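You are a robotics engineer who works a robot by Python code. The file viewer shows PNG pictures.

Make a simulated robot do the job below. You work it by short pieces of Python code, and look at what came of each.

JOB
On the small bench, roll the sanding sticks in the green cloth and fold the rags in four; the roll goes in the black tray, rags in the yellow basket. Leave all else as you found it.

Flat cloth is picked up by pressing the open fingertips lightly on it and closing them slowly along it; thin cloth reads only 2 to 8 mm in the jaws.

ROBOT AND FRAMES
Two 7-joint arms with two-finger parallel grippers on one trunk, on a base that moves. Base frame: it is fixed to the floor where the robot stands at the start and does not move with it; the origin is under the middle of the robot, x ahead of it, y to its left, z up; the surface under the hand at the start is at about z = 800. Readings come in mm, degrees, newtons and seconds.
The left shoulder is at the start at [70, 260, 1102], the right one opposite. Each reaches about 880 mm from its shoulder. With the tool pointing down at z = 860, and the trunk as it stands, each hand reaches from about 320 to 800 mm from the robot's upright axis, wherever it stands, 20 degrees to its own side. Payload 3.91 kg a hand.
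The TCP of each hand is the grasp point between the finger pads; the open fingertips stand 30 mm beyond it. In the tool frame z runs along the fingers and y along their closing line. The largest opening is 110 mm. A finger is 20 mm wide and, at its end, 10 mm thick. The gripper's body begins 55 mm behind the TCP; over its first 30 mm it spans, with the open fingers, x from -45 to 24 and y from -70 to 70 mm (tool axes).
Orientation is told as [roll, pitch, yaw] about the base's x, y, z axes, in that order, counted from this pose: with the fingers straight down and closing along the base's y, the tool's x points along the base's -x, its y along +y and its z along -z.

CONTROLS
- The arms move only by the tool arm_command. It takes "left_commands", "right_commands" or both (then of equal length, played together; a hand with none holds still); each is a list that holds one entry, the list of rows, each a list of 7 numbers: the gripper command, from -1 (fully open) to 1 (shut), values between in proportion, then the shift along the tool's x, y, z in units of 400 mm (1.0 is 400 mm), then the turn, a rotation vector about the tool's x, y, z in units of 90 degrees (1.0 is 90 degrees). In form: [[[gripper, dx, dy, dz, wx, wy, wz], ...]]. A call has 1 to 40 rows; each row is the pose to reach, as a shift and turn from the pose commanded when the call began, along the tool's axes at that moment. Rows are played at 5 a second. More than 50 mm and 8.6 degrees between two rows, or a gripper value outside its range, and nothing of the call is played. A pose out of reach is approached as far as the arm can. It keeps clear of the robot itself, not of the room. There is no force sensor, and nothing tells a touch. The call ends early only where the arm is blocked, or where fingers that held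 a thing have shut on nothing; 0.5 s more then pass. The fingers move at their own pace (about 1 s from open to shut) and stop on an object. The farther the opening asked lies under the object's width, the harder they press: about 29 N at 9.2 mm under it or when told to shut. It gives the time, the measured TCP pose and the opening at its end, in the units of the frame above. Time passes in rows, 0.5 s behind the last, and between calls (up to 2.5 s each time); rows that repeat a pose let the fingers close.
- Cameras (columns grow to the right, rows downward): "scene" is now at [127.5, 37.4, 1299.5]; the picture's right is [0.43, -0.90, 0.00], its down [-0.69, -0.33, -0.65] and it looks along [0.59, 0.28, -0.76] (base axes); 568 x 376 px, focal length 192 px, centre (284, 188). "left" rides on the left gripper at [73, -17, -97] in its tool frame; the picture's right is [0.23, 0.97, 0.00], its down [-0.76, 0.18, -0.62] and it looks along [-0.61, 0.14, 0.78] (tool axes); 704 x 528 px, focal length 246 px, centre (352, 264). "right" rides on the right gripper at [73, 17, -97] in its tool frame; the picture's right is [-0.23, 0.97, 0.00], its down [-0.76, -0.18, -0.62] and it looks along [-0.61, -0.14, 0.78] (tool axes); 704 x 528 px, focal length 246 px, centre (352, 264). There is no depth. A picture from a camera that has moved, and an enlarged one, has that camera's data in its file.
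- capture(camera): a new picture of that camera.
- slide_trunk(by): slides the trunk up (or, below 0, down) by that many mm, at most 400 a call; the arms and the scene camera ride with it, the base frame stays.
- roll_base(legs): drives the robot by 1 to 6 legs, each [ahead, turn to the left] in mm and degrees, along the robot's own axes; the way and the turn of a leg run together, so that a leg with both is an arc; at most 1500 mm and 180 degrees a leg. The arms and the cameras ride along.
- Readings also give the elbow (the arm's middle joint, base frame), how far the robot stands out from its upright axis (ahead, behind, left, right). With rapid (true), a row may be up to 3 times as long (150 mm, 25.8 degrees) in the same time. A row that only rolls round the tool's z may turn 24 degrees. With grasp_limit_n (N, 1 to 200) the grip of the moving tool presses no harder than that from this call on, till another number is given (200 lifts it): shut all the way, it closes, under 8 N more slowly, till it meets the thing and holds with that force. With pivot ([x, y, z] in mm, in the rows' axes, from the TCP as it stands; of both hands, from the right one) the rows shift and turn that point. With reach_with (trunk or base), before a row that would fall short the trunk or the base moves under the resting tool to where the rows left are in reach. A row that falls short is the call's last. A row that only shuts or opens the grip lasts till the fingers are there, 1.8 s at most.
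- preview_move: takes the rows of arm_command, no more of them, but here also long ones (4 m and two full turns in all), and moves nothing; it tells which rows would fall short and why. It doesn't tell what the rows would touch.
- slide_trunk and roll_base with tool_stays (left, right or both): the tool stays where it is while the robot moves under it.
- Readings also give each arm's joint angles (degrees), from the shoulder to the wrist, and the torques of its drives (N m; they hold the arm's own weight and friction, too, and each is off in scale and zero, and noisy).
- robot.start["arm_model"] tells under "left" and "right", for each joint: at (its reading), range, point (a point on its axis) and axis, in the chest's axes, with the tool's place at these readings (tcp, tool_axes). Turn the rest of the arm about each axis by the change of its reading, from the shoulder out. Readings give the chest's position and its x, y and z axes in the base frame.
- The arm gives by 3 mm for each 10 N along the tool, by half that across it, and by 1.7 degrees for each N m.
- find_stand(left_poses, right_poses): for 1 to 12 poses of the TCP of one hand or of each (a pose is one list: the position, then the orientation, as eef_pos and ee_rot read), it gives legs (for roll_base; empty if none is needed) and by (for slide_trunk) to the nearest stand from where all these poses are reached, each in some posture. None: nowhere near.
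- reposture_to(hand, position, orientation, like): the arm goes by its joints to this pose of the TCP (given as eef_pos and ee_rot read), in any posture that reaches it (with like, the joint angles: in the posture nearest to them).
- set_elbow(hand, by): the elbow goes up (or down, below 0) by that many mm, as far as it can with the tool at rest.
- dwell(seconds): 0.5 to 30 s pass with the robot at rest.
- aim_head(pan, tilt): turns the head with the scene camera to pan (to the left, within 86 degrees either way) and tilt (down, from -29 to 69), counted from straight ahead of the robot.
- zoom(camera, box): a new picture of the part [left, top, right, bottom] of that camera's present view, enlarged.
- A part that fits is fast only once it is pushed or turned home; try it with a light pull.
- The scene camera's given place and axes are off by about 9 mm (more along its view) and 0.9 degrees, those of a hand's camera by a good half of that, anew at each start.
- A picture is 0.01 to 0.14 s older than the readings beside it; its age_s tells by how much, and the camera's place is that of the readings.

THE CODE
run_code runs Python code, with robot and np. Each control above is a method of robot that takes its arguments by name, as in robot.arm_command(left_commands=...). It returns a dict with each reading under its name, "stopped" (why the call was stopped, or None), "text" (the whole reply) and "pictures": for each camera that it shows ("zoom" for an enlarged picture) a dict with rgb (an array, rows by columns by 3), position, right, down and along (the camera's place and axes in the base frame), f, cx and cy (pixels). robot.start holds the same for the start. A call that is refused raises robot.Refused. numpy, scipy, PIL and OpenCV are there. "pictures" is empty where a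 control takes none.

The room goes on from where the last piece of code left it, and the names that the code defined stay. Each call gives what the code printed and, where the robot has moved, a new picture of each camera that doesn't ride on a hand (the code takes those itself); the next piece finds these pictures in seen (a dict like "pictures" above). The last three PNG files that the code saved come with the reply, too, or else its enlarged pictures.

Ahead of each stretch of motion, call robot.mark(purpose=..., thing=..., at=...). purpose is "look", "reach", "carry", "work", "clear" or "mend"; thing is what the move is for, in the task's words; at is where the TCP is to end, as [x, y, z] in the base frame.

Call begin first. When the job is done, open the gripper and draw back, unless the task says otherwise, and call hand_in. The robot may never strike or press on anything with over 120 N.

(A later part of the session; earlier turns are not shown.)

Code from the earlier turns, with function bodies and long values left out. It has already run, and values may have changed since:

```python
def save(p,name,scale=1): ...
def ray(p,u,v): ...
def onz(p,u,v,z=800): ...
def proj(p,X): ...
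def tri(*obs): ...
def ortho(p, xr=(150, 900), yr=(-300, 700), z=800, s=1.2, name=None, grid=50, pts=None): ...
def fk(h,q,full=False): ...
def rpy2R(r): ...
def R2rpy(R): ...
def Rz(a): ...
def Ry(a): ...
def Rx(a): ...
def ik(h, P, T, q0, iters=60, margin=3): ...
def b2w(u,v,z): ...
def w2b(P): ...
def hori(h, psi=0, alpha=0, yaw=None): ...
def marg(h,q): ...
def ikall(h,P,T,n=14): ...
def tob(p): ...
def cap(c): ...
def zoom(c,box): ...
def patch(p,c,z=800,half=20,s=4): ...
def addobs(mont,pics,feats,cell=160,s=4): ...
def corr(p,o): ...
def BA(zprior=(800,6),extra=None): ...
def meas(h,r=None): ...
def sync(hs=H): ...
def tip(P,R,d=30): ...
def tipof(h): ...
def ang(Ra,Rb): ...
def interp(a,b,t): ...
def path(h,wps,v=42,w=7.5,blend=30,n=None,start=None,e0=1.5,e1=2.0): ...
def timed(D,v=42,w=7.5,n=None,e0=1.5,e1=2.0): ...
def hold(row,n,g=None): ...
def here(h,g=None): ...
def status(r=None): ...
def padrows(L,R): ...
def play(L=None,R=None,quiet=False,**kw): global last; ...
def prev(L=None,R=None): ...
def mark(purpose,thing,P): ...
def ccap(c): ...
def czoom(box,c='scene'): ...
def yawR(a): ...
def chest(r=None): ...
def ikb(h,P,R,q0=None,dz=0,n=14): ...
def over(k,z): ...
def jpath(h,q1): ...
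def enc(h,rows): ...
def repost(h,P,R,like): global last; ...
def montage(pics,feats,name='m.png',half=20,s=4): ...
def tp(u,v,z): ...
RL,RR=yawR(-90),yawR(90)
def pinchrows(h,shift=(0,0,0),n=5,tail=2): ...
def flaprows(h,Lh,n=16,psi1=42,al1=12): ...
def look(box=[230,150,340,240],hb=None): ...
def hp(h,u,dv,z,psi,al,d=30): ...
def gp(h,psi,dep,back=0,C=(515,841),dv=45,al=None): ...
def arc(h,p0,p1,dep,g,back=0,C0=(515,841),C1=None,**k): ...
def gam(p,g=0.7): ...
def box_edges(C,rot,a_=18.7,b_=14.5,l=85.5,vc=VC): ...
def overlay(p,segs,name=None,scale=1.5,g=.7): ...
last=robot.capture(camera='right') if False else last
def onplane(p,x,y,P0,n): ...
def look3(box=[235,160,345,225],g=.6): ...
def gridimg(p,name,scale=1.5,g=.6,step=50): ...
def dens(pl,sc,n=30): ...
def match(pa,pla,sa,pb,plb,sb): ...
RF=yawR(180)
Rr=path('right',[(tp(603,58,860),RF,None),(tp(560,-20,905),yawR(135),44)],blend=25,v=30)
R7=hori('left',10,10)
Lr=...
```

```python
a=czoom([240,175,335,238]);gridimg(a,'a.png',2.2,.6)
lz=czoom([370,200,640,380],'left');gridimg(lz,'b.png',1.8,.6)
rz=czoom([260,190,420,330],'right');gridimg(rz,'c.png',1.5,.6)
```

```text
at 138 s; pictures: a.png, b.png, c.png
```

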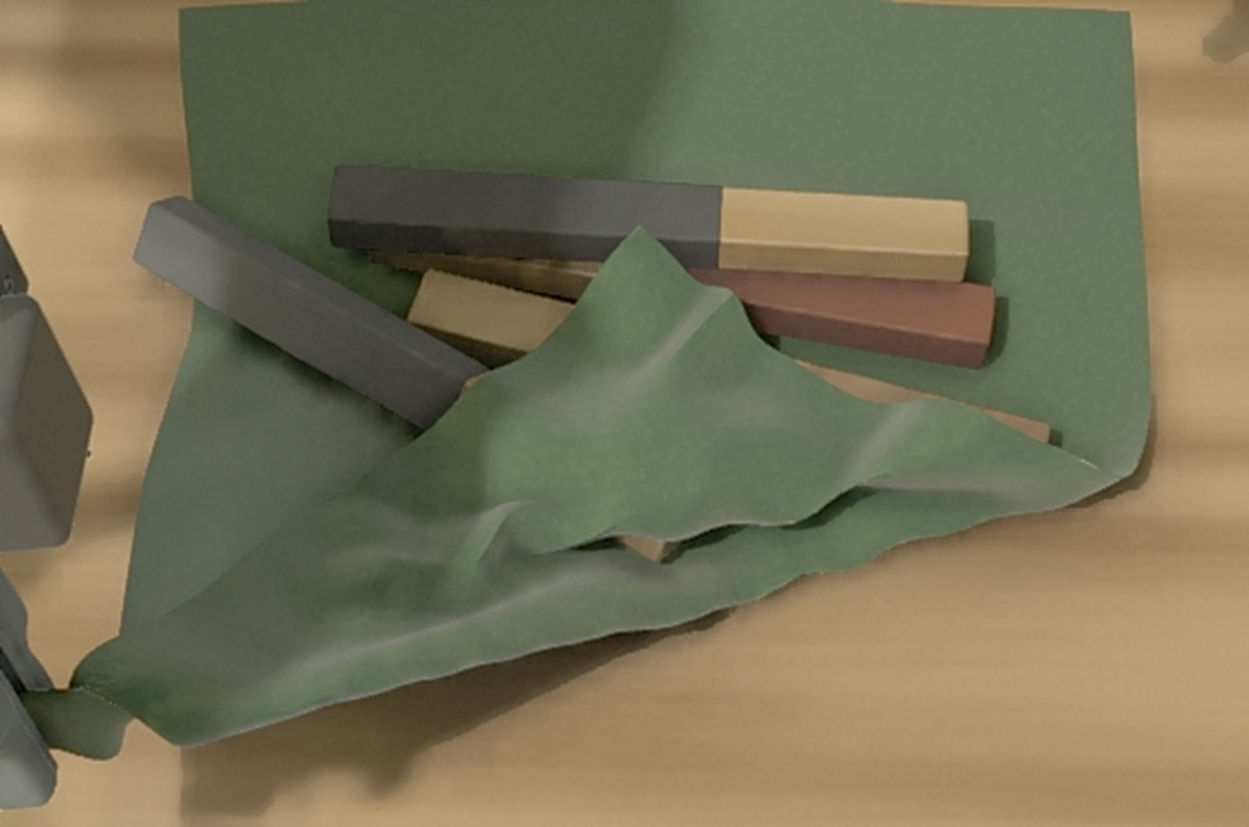

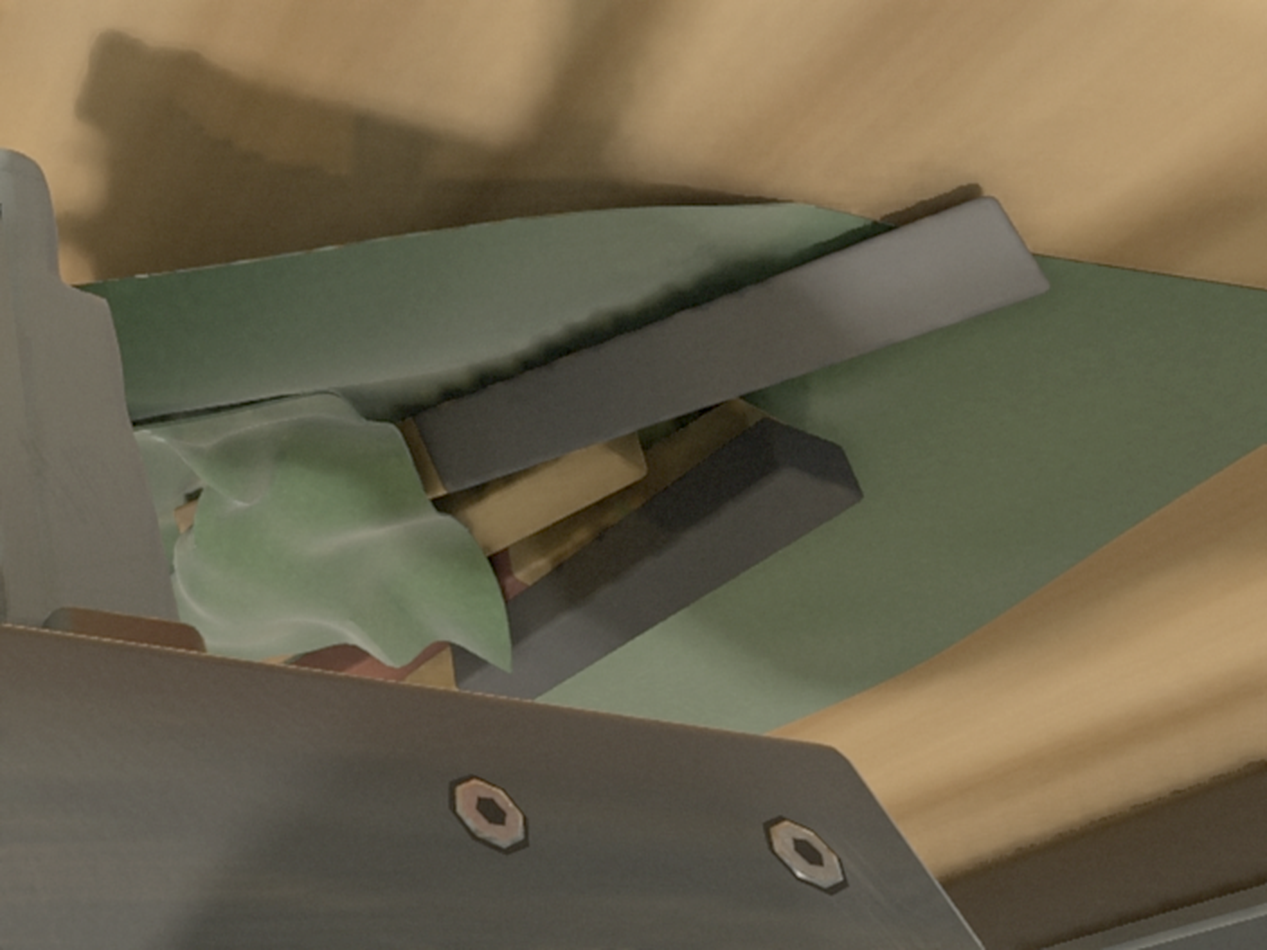

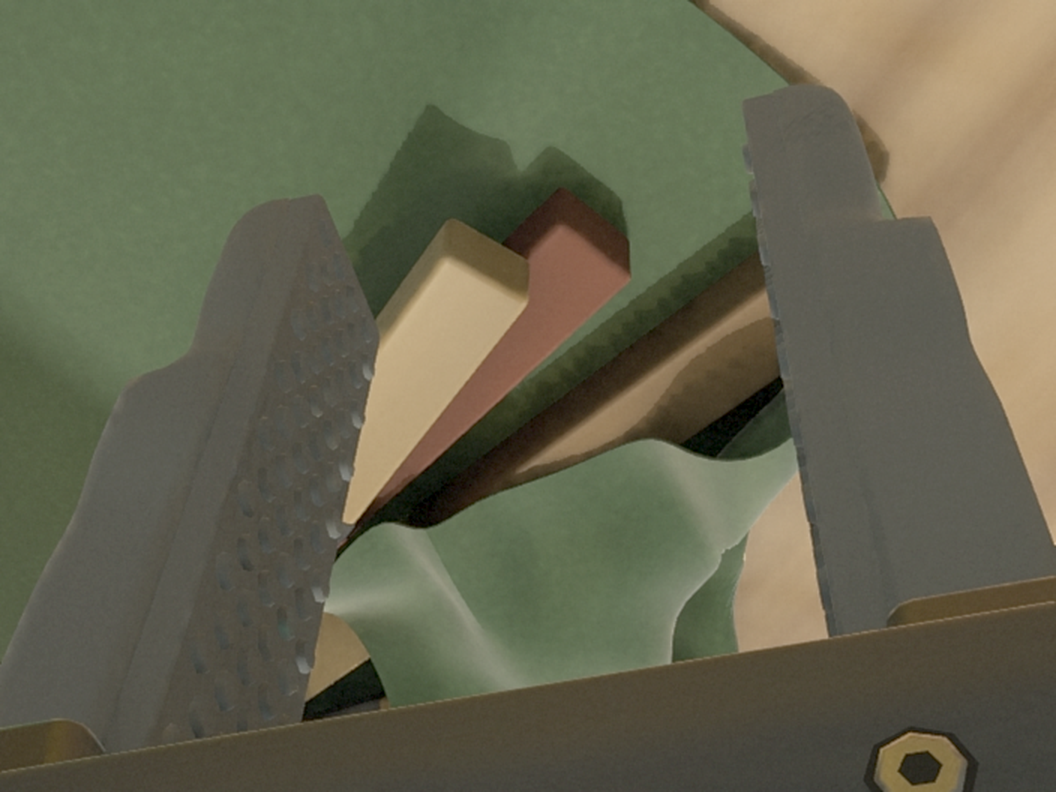

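```python
def T2(pa,xa,sa,pb,xb,sb,nm=''):
    X,e=tri((pa,xa[0]/sa,xa[1]/sa),(pb,xb[0]/sb,xb[1]/sb));print(nm,X.round(1),e[0]);return X
T2(a,(641,227),2.2,lz,(511,671),1.8,'flap corner')
T2(a,(725,291),2.2,lz,(398,667),1.8,'side bump')
T2(a,(135,258),2.2,lz,(990,197),1.8,'L2 end near top');T2(a,(152,205),2.2,lz,(1048,287),1.8,'L2 end far top')
T2(a,(466,381),2.2,lz,(447,493),1.8,'L2 boundary far top')
T2(a,(662,560),2.2,lz,(180,510),1.8,'poke')
T2(a,(336,167),2.2,lz,(861,495),1.8,'L1 far top');T2(a,(329,212),2.2,lz,(780,466),1.8,'L1 near top')
T2(a,(966,203),2.2,rz,(442,262),1.5,'L1 right far top');T2(a,(968,250),2.2,rz,(527,300),1.5,'L1 right near top')
T2(a,(991,340),2.2,rz,(630,275),1.5,'red right near top');T2(a,(994,287),2.2,rz,(555,228),1.5,'red right far top')
T2(a,(430,271),2.2,lz,(645,472),1.8,'brown left far top');print(onz(a,1048/2.2,425/2.2,816))
match(a,[(600,268),(560,325),(520,360),(470,385),(430,425)],2.2,lz,[(511,671),(506,610),(485,555),(465,525),(435,508),(397,428),(365,420),(338,394)],1.8)
match(a,[(690,275),(735,297),(770,342),(860,398),(940,399),(1090,462)],2.2,rz,[(330,612),(335,570),(380,522),(425,527),(530,483),(648,438),(720,460),(795,438)],1.5)
```

```text
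flap corner [540.7 123.4 836.2] 0.5
side bump [524.6 101.  829.6] 0.0
L2 end near top [545.6 262.1 810.6] 0.5
L2 end far top [554.5 256.6 824.3] 1.0
L2 boundary far top [498.2 168.1 827.9] 0.6
poke [455.4 117.3 813.7] 0.8
L1 far top [562.6 206.3 831. ] 0.6
L1 near top [546.6 206.6 830.8] 0.7
L1 right far top [552.4  36.5 831.4] 0.4
L1 right near top [536.5  36.4 831.7] 0.6
red right near top [518.2  30.  816.7] 0.2
red right far top [535.1  28.3 816.6] 0.2
brown left far top [539.7 180.4 814.9] 0.5
[493.28245254  17.22180806 816.        ]
(np.float64(600.0), np.float64(268.0)) [534.2 134.  825.1] 0.0 (503, 603)
(np.float64(560.0), np.float64(325.0)) [521.2 144.5 817.2] 0.1 (474, 539)
(np.float64(520.0), np.float64(360.0)) [507.6 154.6 821.8] 0.0 (447, 515)
(np.float64(470.0), np.float64(385.00000000000006)) [495.3 166.8 829.8] 0.0 (430, 497)
(np.float64(430.0), np.float64(425.0)) [484.7 176.7 827.5] 0.2 (407, 449)
(np.float64(690.0), np.float64(275.0)) [533.2 110.  823.8] 0.1 (366, 536)
(np.float64(735.0), np.float64(297.0)) [524.5  98.2 826.6] 0.4 (428, 526)
(np.float64(770.0000000000001), np.float64(342.0)) [514.3  88.9 820.8] 0.3 (495, 498)
(np.float64(860.0), np.float64(398.0)) [498.7  65.8 819.1] 0.3 (617, 450)
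(np.float64(940.0), np.float64(399.0)) [490.2  47.4 834.3] 0.0 (706, 456)
(np.float64(1090.0), np.float64(462.0)) [476.6  21.1 840.9] 22.1 (795, 438)
at 138 s; pictures: none, as the robot has not moved
```

```python
Rq=yawR(164)
Rr=path('right',[(tp(512,110,875),Rq,44),(tp(512,110,822),Rq,None)],blend=28,v=30,e1=2.5)
Rr+=[(tp(512,110,z),Rq,44) for z in (818,815.3,815.3)]
Rr+=[(tp(512,110,815.3),Rq,g) for g in (36,28,20,12,0,0,0)]
mark('mend','green cloth',Rr[-1][0])
prev(R=Rr);play(R=Rr);V=look3([225,160,345,260])
```

```text
19 rows: every row is in reach
NOTE ["right joints allow a turn about the tool's z of: [150.0, -210.0]"]
left tip [369.5 253.2 888.6] dev [-0.5  1.2 -1.4] 0.2 gap 2.6 q [97, 25, -107, 136, -63, 1, 109] elb [ 468.  526. 1239.]
right tip [513.2 111.7 817.9] dev [1.  1.6 2.6] 0.3 gap 2.1 q [96, 0, -119, 98, -60, 2, 24] elb [ 501.  -95. 1228.]
t 143.3 stopped None chest z 1201.8
at 143 s; pictures: scene, a.png, b.png, c.png
```

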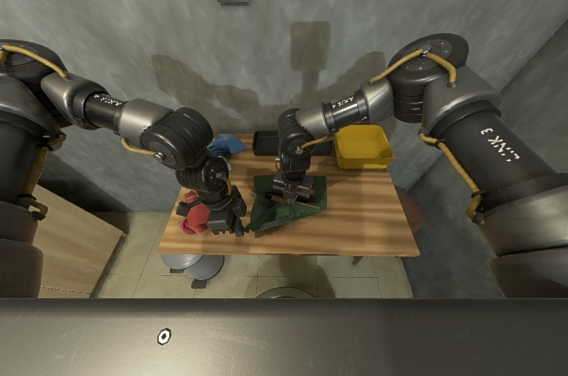

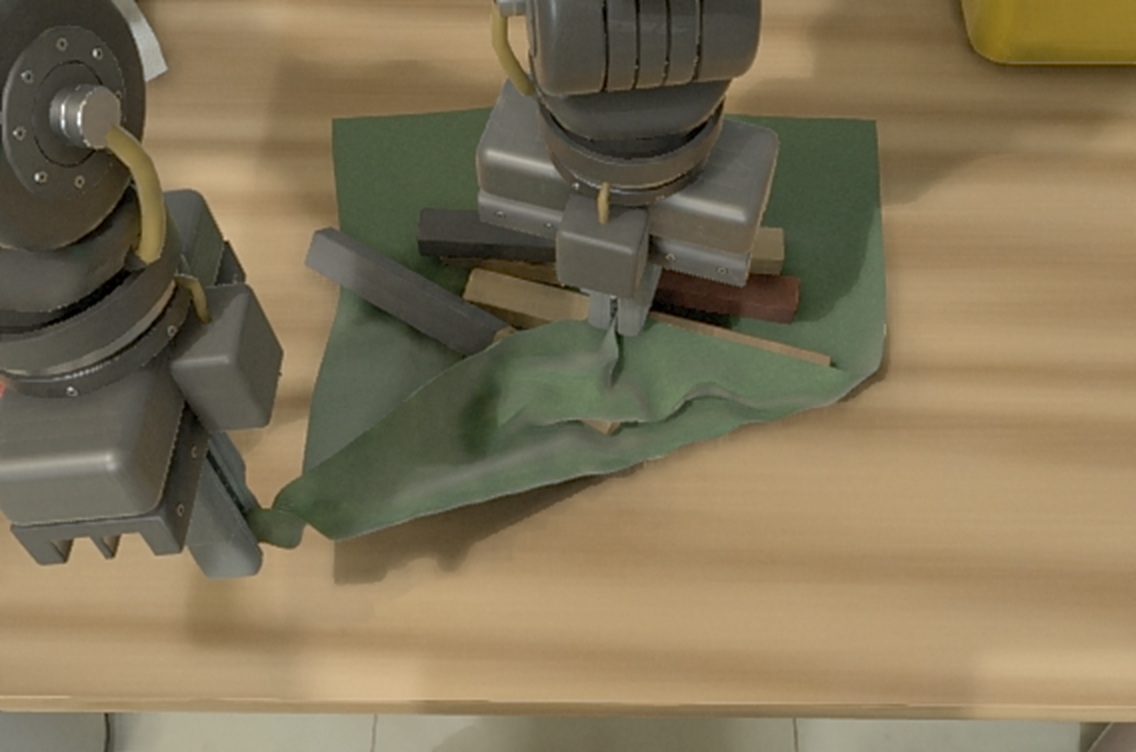

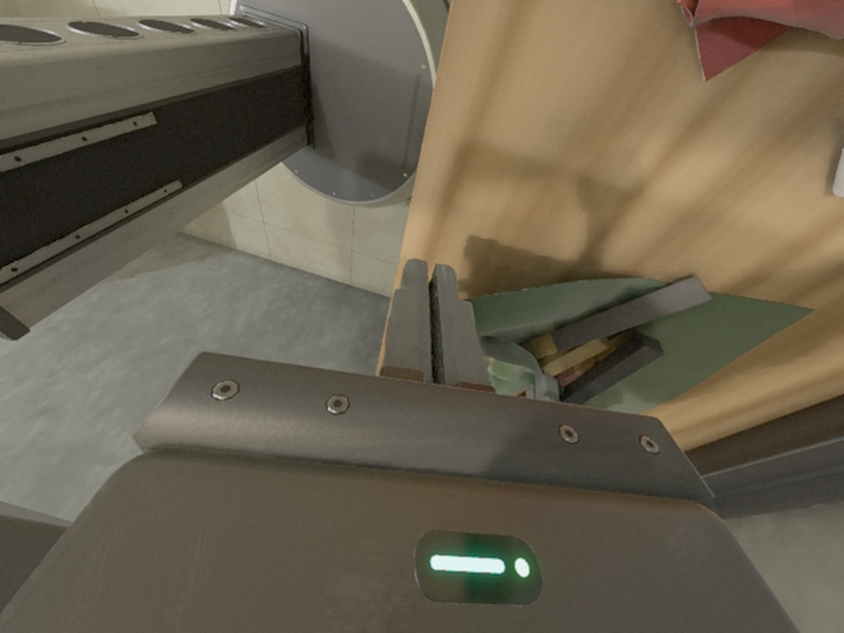

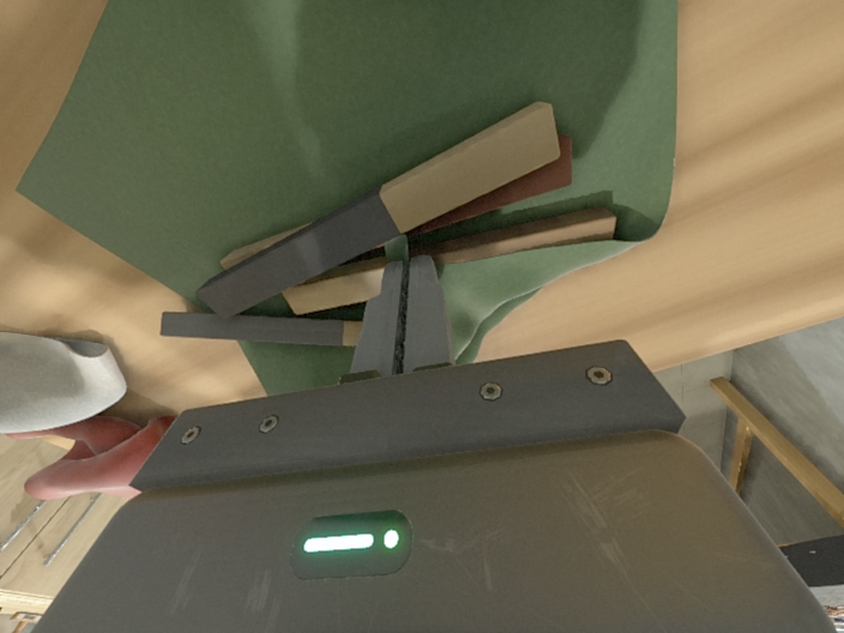

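```python
R8=yawR(130)
Rr=path('right',[(tp(495,90,890),yawR(155),None),(tp(420,25,915),R8,None)],blend=35,v=18)
Lr=path('left',[(tip([405,245,910],R7),R7,None)],n=len(Rr)-3)
mark('mend','green cloth',Rr[-1][0])
prev(Lr,Rr);play(Lr,Rr);V=look3([225,160,345,260])
```

```text
12 rows: every row is in reach
NOTE ["left joints allow a turn about the tool's z of: [270.0, -60.0]", "right joints allow a turn about the tool's z of: [90.0, -250.0]"]
left tip [404.8 246.4 908.8] dev [-0.2  1.3 -1.2] 0.2 gap 2.4 q [100, 25, -105, 130, -64, 8, 104] elb [ 465.  525. 1256.]
right tip [421.   25.8 915.3] dev [1.  0.8 0.3] 0.1 gap 2.1 q [108, 13, -110, 132, -67, 2, 78] elb [ 486. -180. 1304.]
t 146.3 stopped None chest z 1201.0
at 147 s; pictures: scene, a.png, b.png, c.png
```

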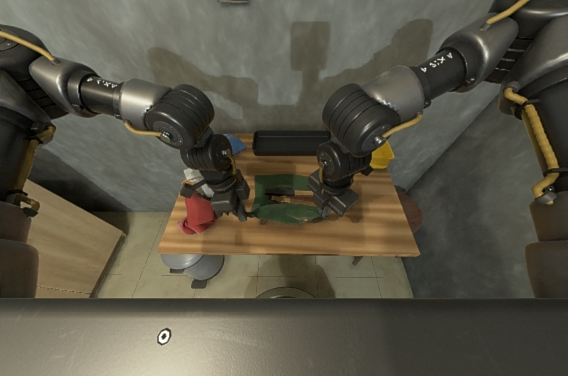

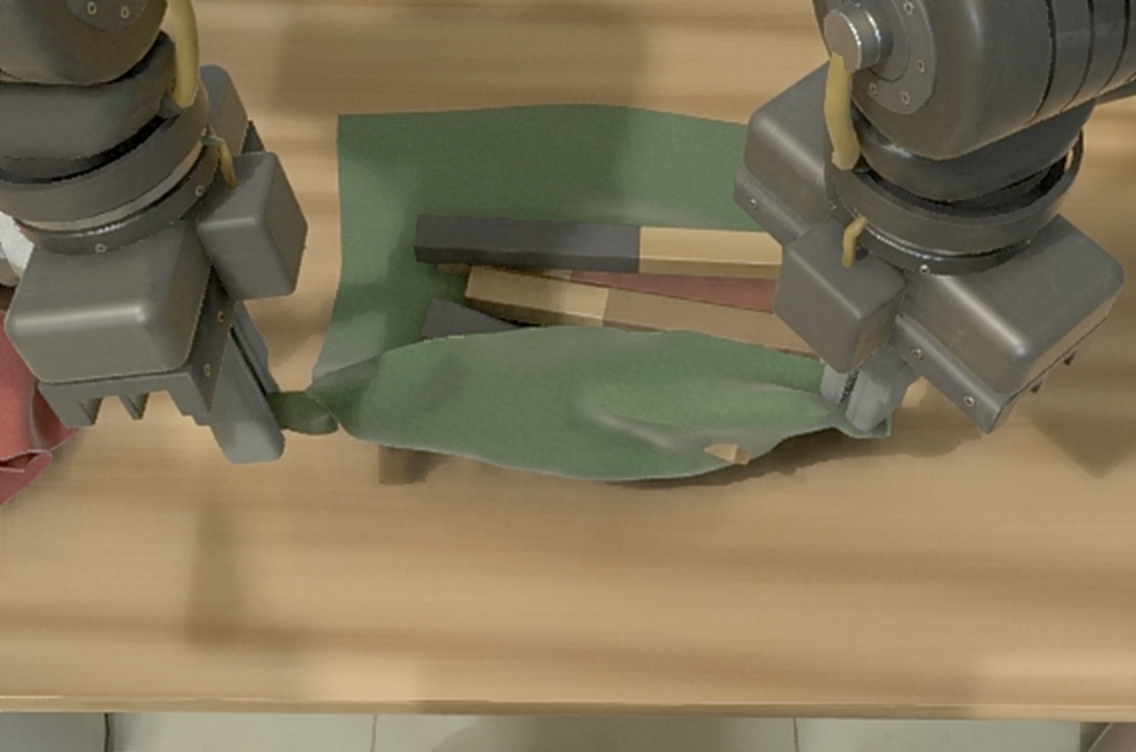

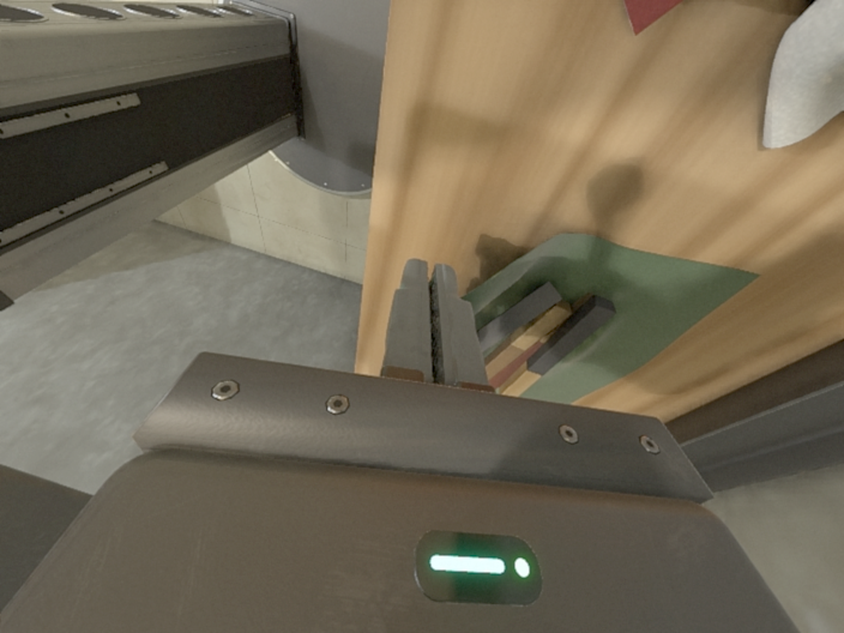

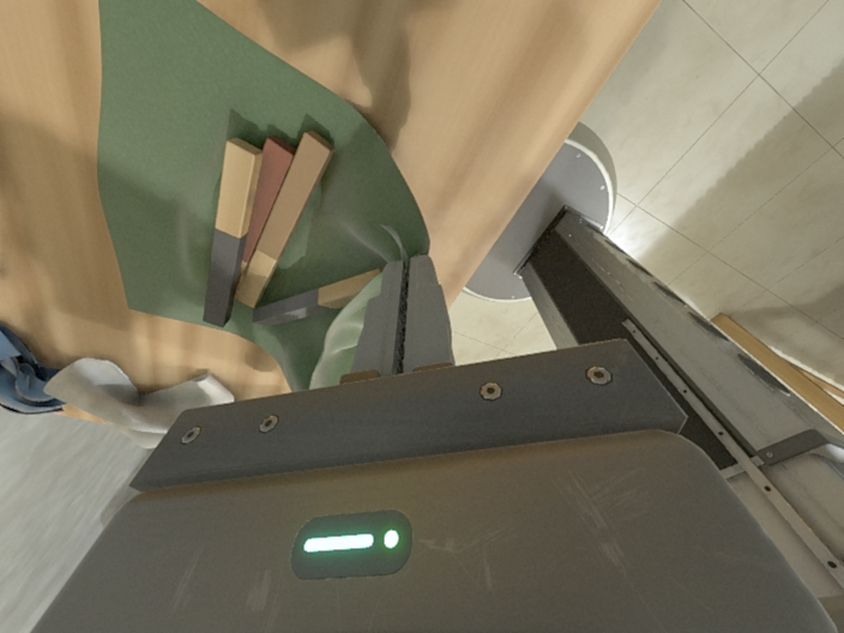

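```python
R9=hori('left',15,10);R10=Ry(12)@yawR(130)
Lr=path('left',[(tip([362,245,850],R9),R9,None),(tip([352,245,812],R9),R9,None)],blend=30,v=22)
Rr=path('right',[(tip([372,18,860],R10),R10,None),(tip([362,15,820],R10),R10,None)],blend=30,n=len(Lr))
Lr+=hold(Lr[-1],2,40)
R11=yawR(-115)
Lr+=path('left',[(tip([356,255,860],R9),R9,40),(tp(440,225,890),R11,40)],start=Lr[-1],blend=25,v=30)
mark('mend','green cloth',Rr[-1][0])
prev(Lr,Rr);play(Lr,Rr);V=look3([225,160,345,260])
```

```text
17 rows: every row is in reach
NOTE ["left joints allow a turn about the tool's z of: [260.0, -80.0]", "right joints allow a turn about the tool's z of: [100.0, -240.0]"]
left tip [439.9 226.  888.7] dev [-0.1  1.  -1.3] 0.1 gap 40.3 q [101, 12, -109, 124, -70, 0, 85] elb [ 486.  442. 1266.]
right tip [362.9  15.8 820.3] dev [0.9 0.8 0.4] 0.3 gap 2.1 q [92, 13, -116, 128, -63, -3, 72] elb [ 500. -185. 1204.]
t 150.9 stopped None chest z 1202.7
at 151 s; pictures: scene, a.png, b.png, c.png
```

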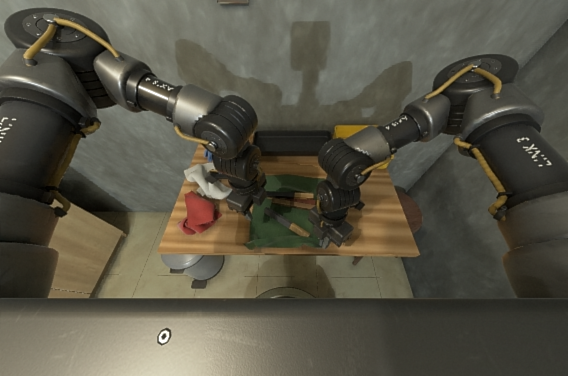

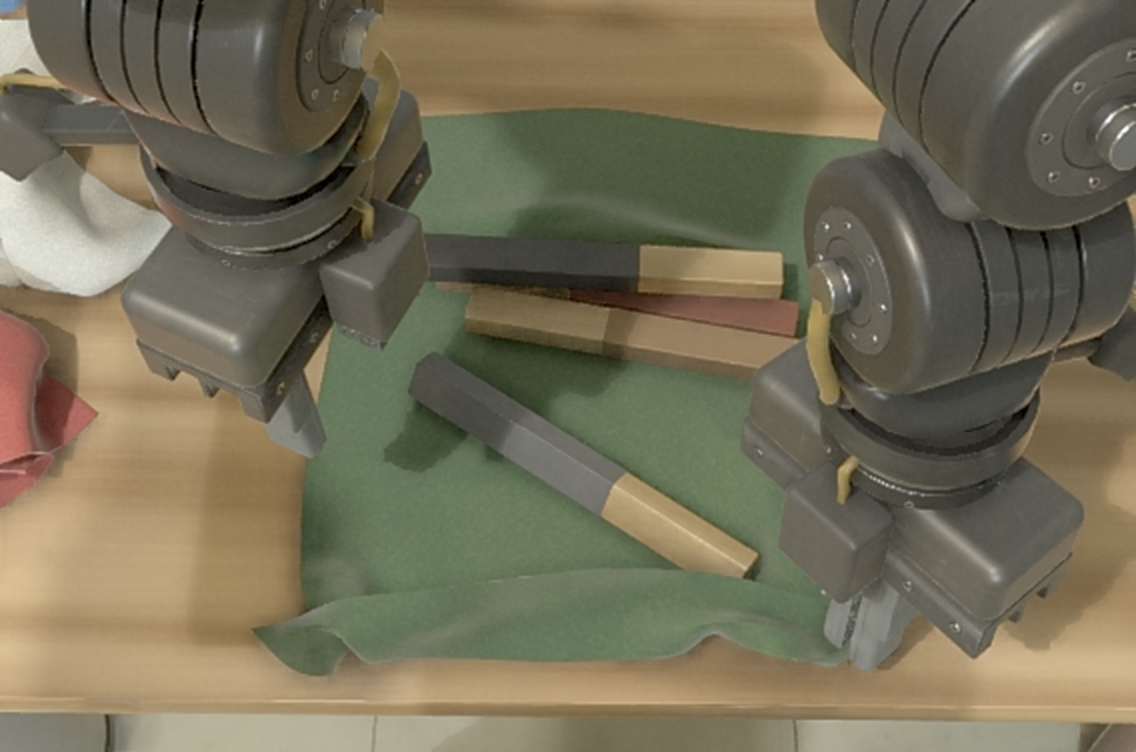

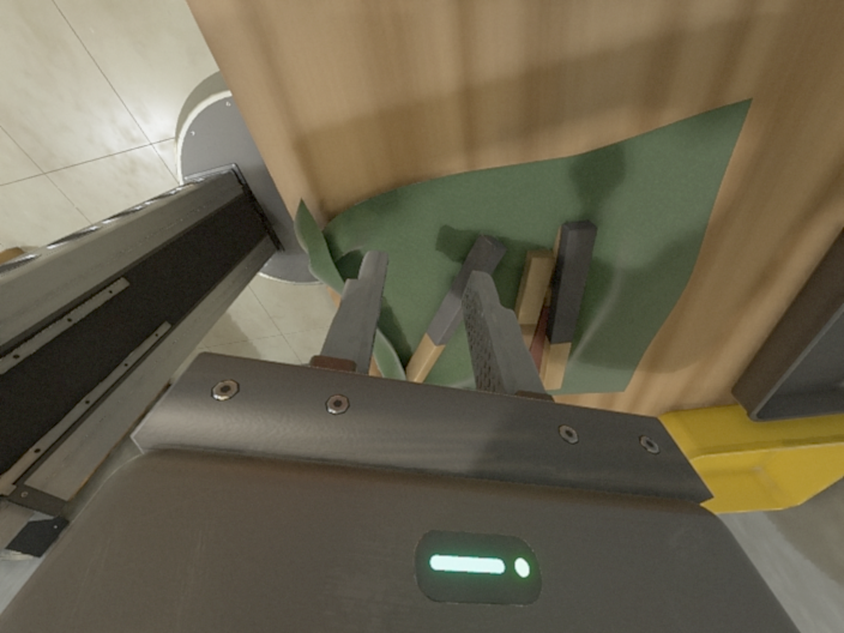

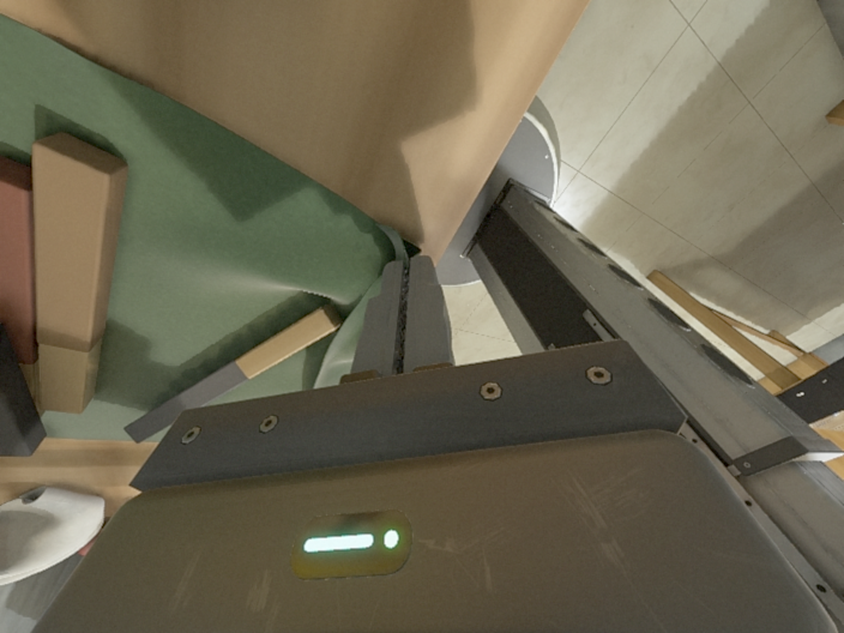

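```python
a=czoom([243,168,335,255]);l_=ccap('left');r_=ccap('right')
ortho(gam(a),xr=(330,660),yr=(-50,290),z=816,s=3.2,grid=20,name='a.png')
lz=czoom([310,150,530,350],'left');gridimg(lz,'b.png',1.6,.6)
rz=czoom([0,80,400,390],'right');gridimg(rz,'c.png',1.6,.6)
```

```text
at 151 s; pictures: a.png, b.png, c.png
```

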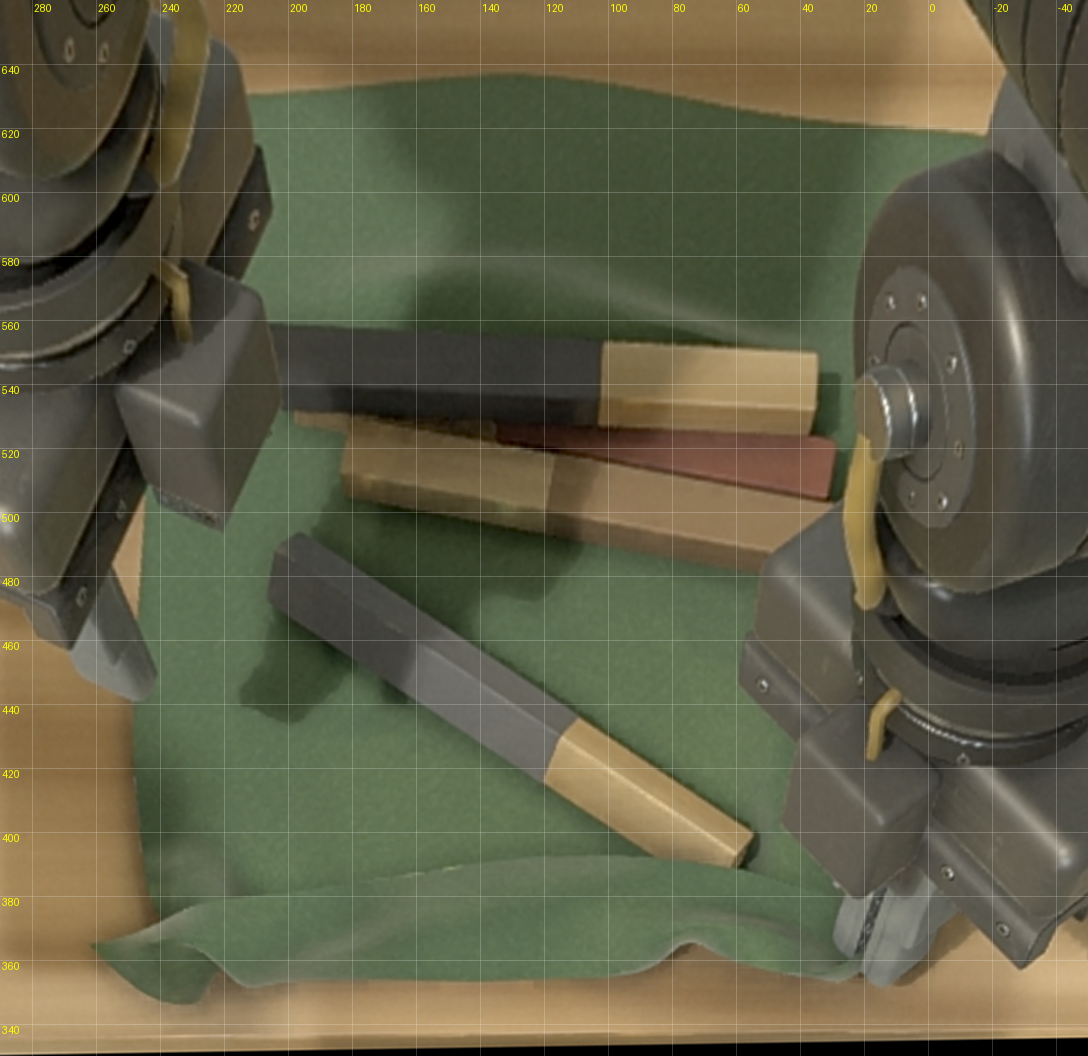

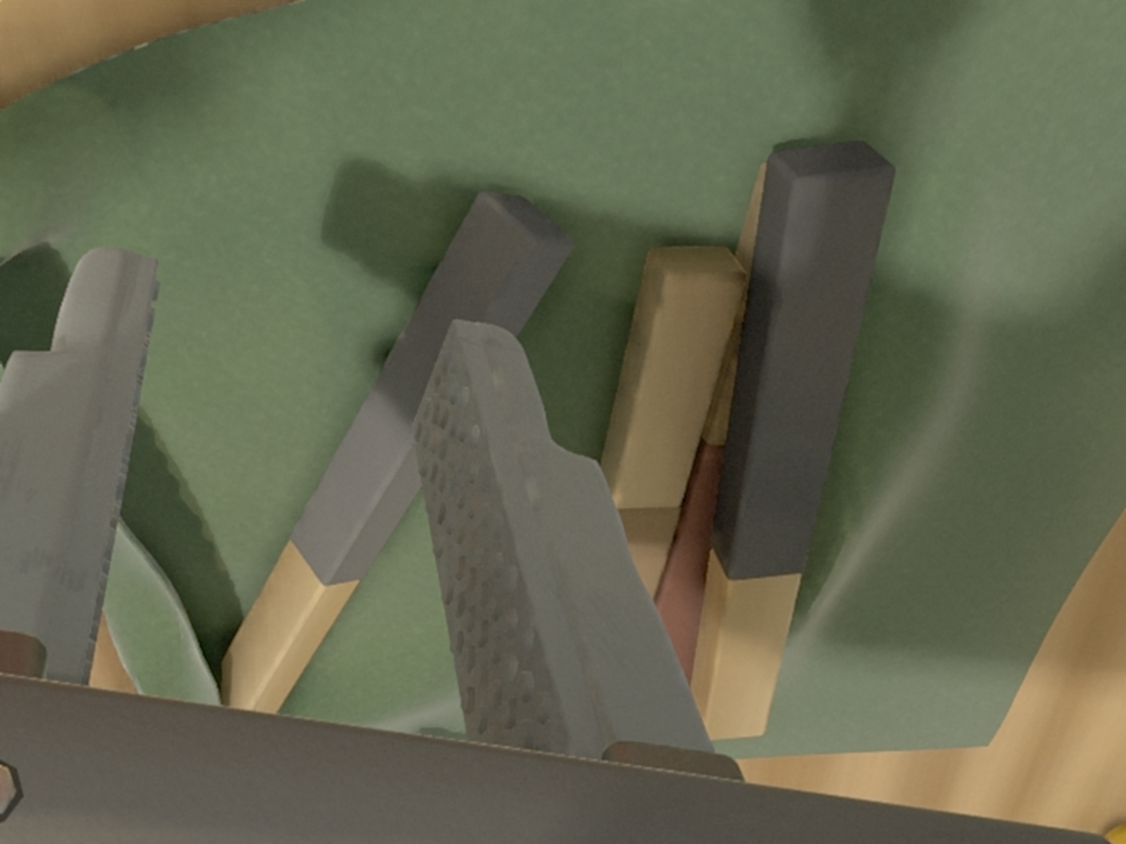

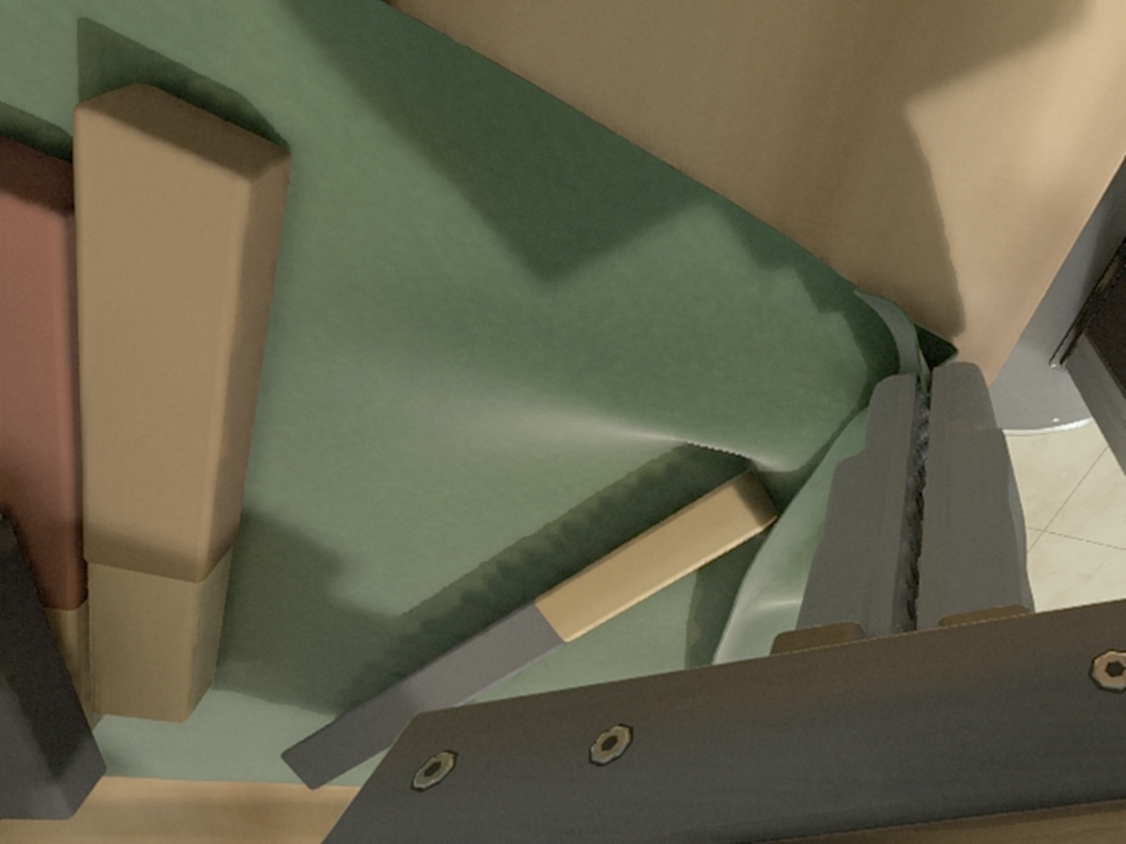

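```python
def op(x,y,xr=(330,660),yr=(-50,290),s=3.2,z=816,p=None):
    return tuple(proj(p or a,[xr[1]-y/s,yr[1]-x/s,z]))
T2(a,op(561,735),1,lz,(325,585),1.6,'L2 bnd ridge');T2(a,op(544,781),1,lz,(291,541),1.6,'L2 bnd near');T2(a,op(578,717),1,lz,(358,581),1.6,'L2 bnd far')
T2(a,op(561,735),1,rz,(567,640),1.6,'L2 bnd ridge r');T2(a,op(578,717),1,rz,(535,601),1.6,'L2 bnd far r')
T2(a,op(276,546),1,lz,(537,230),1.6,'L2 end ridge');T2(a,op(301,533),1,lz,(572,244),1.6,'L2 end far');T2(a,op(268,598),1,lz,(483,194),1.6,'L2 end near')
T2(a,op(753,833),1,rz,(737,483),1.6,'handle far');T2(a,op(742,853),1,rz,(768,522),1.6,'handle ridge')
print('brown',[onz(rz,x/1.6,y/1.6,816).round(1) for x,y in [(78,108),(250,182),(92,712),(183,720)]],[onz(lz,x/1.6,y/1.6,816).round(1) for x,y in [(663,270),(742,270)]])
print('L1',[onz(lz,x/1.6,y/1.6,830.5).round(1) for x,y in [(795,177),(892,170),(713,737),(766,734)]])
print('red',onz(a,*op(834,440),816),onz(a,*op(831,490),816))
print('far corners',onz(l_,751/1.2,100/1.2,801.5),onz(l_,626/1.2,391/1.2,801.5))
```

```text
L2 bnd ridge [426.8 114.7 824.9] 0.5
L2 bnd near [418.7 119.5 811. ] 0.8
L2 bnd far [434.9 109.2 819.5] 0.6
L2 bnd ridge r [426.2 114.8 824.4] 0.4
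L2 bnd far r [435.4 109.4 817.2] 0.0
L2 end ridge [486.1 202.6 823. ] 0.6
L2 end far [493.7 195.4 817.5] 1.1
L2 end near [477.3 206.7 809.6] 1.0
handle far [398.3  54.6 817.7] 0.7
handle ridge [389.6  58.8 824.4] 0.7
brown [array([499.9,  13.8, 816. ]), array([481.9,  16.8, 816. ]), array([530.1, 180.5, 816. ]), array([513.1, 182.1, 816. ])] [array([514. , 183.7, 816. ]), array([530.8, 180.1, 816. ])]
L1 [array([533.7, 206.9, 830.5]), array([551.5, 204.5, 830.5]), array([527.4,  35.9, 830.5]), array([542.3,  34.2, 830.5])]
red [522.5    29.375 816.   ] [506.875   30.3125 816.    ]
far corners [644.10958302 254.08905446 801.5       ] [631.30094556 -27.87395541 801.5       ]
at 151 s; pictures: none, as the robot has not moved
```

```python
Rq=yawR(-123.6);dS=np.array([.553,.833,0]);G=np.array([437.5,130,0])+dS*30
Lr=path('left',[(tp(G[0],G[1],860),Rq,44),(tp(G[0],G[1],805),Rq,None)],blend=25,v=28,e1=3)
Lr+=[(Lr[-1][0],Rq,g) for g in (32,20,0,0)]
mark('mend','sanding stick',Lr[-1][0])
prev(Lr);play(Lr,quiet=True);print(last['left_finger_gap'])
Lr=path('left',[(tp(G[0]+12,G[1]+18,845),Rq,None)],v=15)
play(Lr);V=look3([225,160,345,260])
```

```text
11 rows: every row is in reach
NOTE ["left joints allow a turn about the tool's z of: [250.0, -100.0]"]
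22.2
NOTE ["left joints allow a turn about the tool's z of: [250.0, -100.0]"]
left tip [466.3 174.  844.4] dev [ 0.2  1.  -0.6] 0.2 gap 14.6 q [96, 4, -112, 110, -68, -2, 71] elb [ 494.  389. 1231.]
right tip [363.1  15.8 820.3] dev [1.  0.9 0.4] 0.3 gap 2.1 q [92, 13, -116, 128, -63, -3, 72] elb [ 500. -185. 1204.]
t 155.9 stopped None chest z 1201.9
at 156 s; pictures: scene, a.png, b.png, c.png
```

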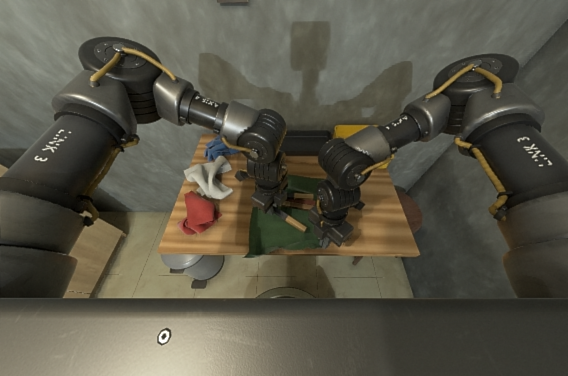

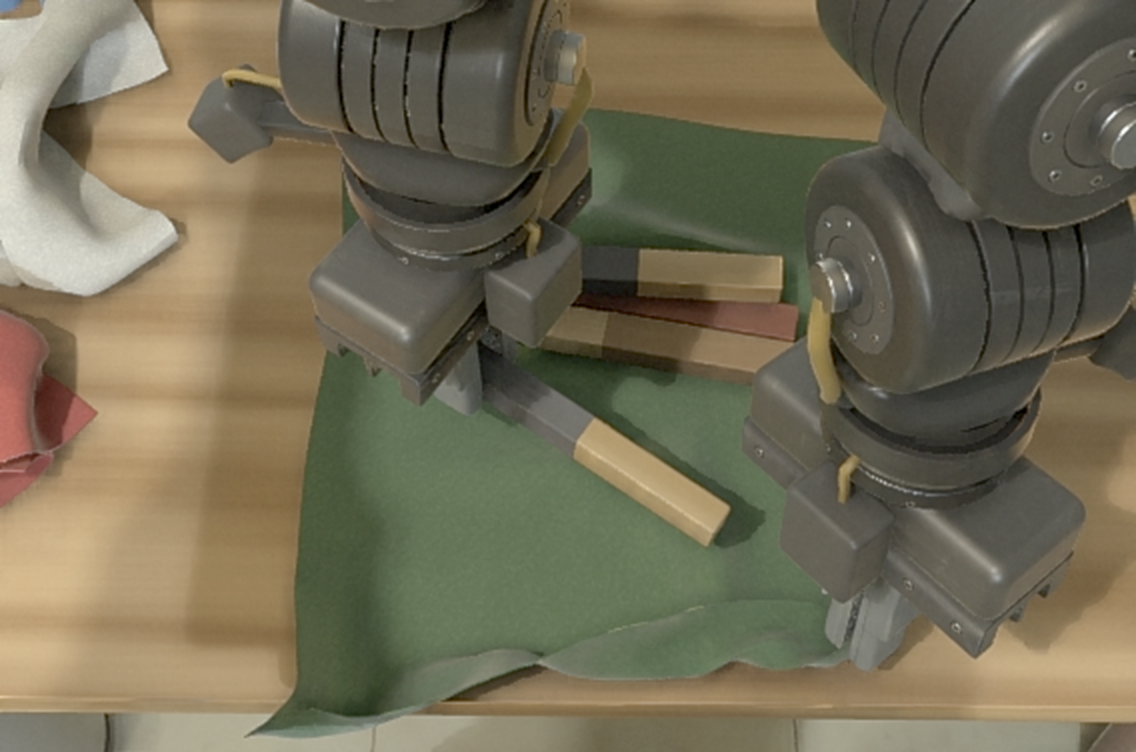

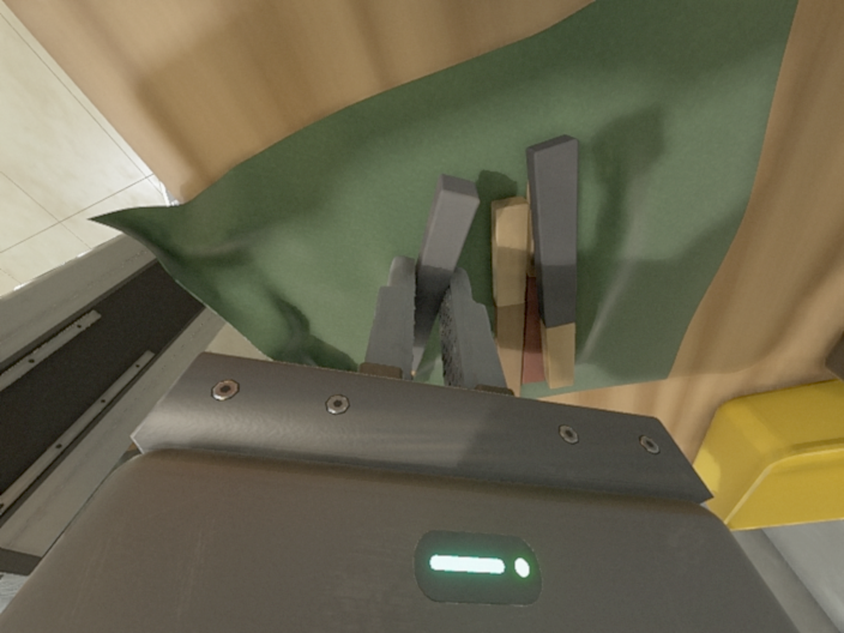

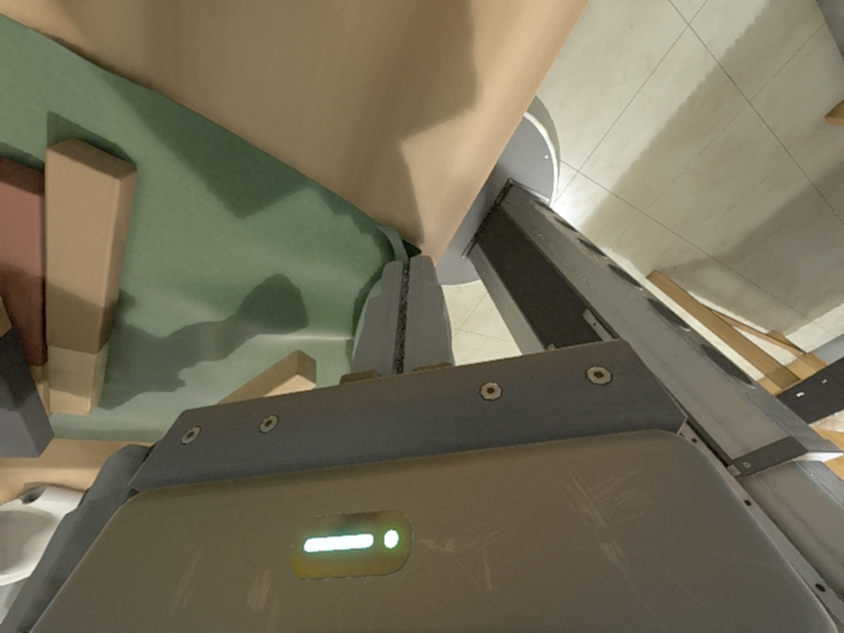

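```python
a,l_,r_=V
X1=T2(a,(728,508),2,r_,(299,352),1.2,'handle far top');X2=T2(a,(715,531),2,r_,(315,362),1.2,'handle near top')
P,R=meas('left');T0=P+R[:,2]*30
print(R.T@(X1-T0),R.T@(X2-T0))
o,d1=ray(l_,441/1.2,189/1.2);_,d2=ray(l_,478/1.2,196/1.2);o=R.T@(o-T0);d1=R.T@d1;d2=R.T@d2
for z in (-22,-19,-16,-13): print(z,(o+d1*(z-o[2])/d1[2]).round(1),(o+d2*(z-o[2])/d2[2]).round(1))
```

```text
handle far top [407.5  68.2 839.8] 2.0
handle near top [398.   74.  839.8] 1.6
[-120.61913515    9.14240597    4.79151804] [-121.04162347   -1.98935995    4.85734203]
-22 [ 48.1  -7.6 -22. ] [ 48.8   5.9 -22. ]
-19 [ 47.4  -7.2 -19. ] [ 48.1   6.6 -19. ]
-16 [ 46.6  -6.8 -16. ] [ 47.4   7.4 -16. ]
-13 [ 45.9  -6.5 -13. ] [ 46.7   8.1 -13. ]
at 156 s; pictures: none, as the robot has not moved
```

```python
RL2=Rz(-2.6)@hori('left',0,7.7)
Lr=path('left',[(tip([490,275,880],RL2),RL2,None)],v=25)
Rq=yawR(83)
Rr=hold(here('right'),2,40)+path('right',[(tip([370,5,865],R10),R10,40),(tp(520,105,868),Rq,62),(tp(521,110,807.5),Rq,None)],blend=[20,28,0],v=32,e1=3)
mark('mend','sanding sticks',Rr[-1][0])
prev(Lr,Rr);play(Lr,Rr);V=look3([225,160,345,260])
```

```text
14 rows: every row is in reach
NOTE ["left joints allow a turn about the tool's z of: [260.0, -80.0]", "right joints allow a turn about the tool's z of: [70.0, -280.0]"]
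left tip [490.1 275.8 878.7] dev [ 0.   0.7 -1.3] 0.2 gap 14.6 q [99, 26, -110, 119, -65, -1, 87] elb [ 463.  536. 1244.]
right tip [522.3 111.  808.3] dev [1.2 1.  0.8] 0.1 gap 62.1 q [93, 0, -116, 94, -64, 1, 101] elb [ 502. -100. 1206.]
t 159.7 stopped None chest z 1201.8
at 160 s; pictures: scene, a.png, b.png, c.png
```

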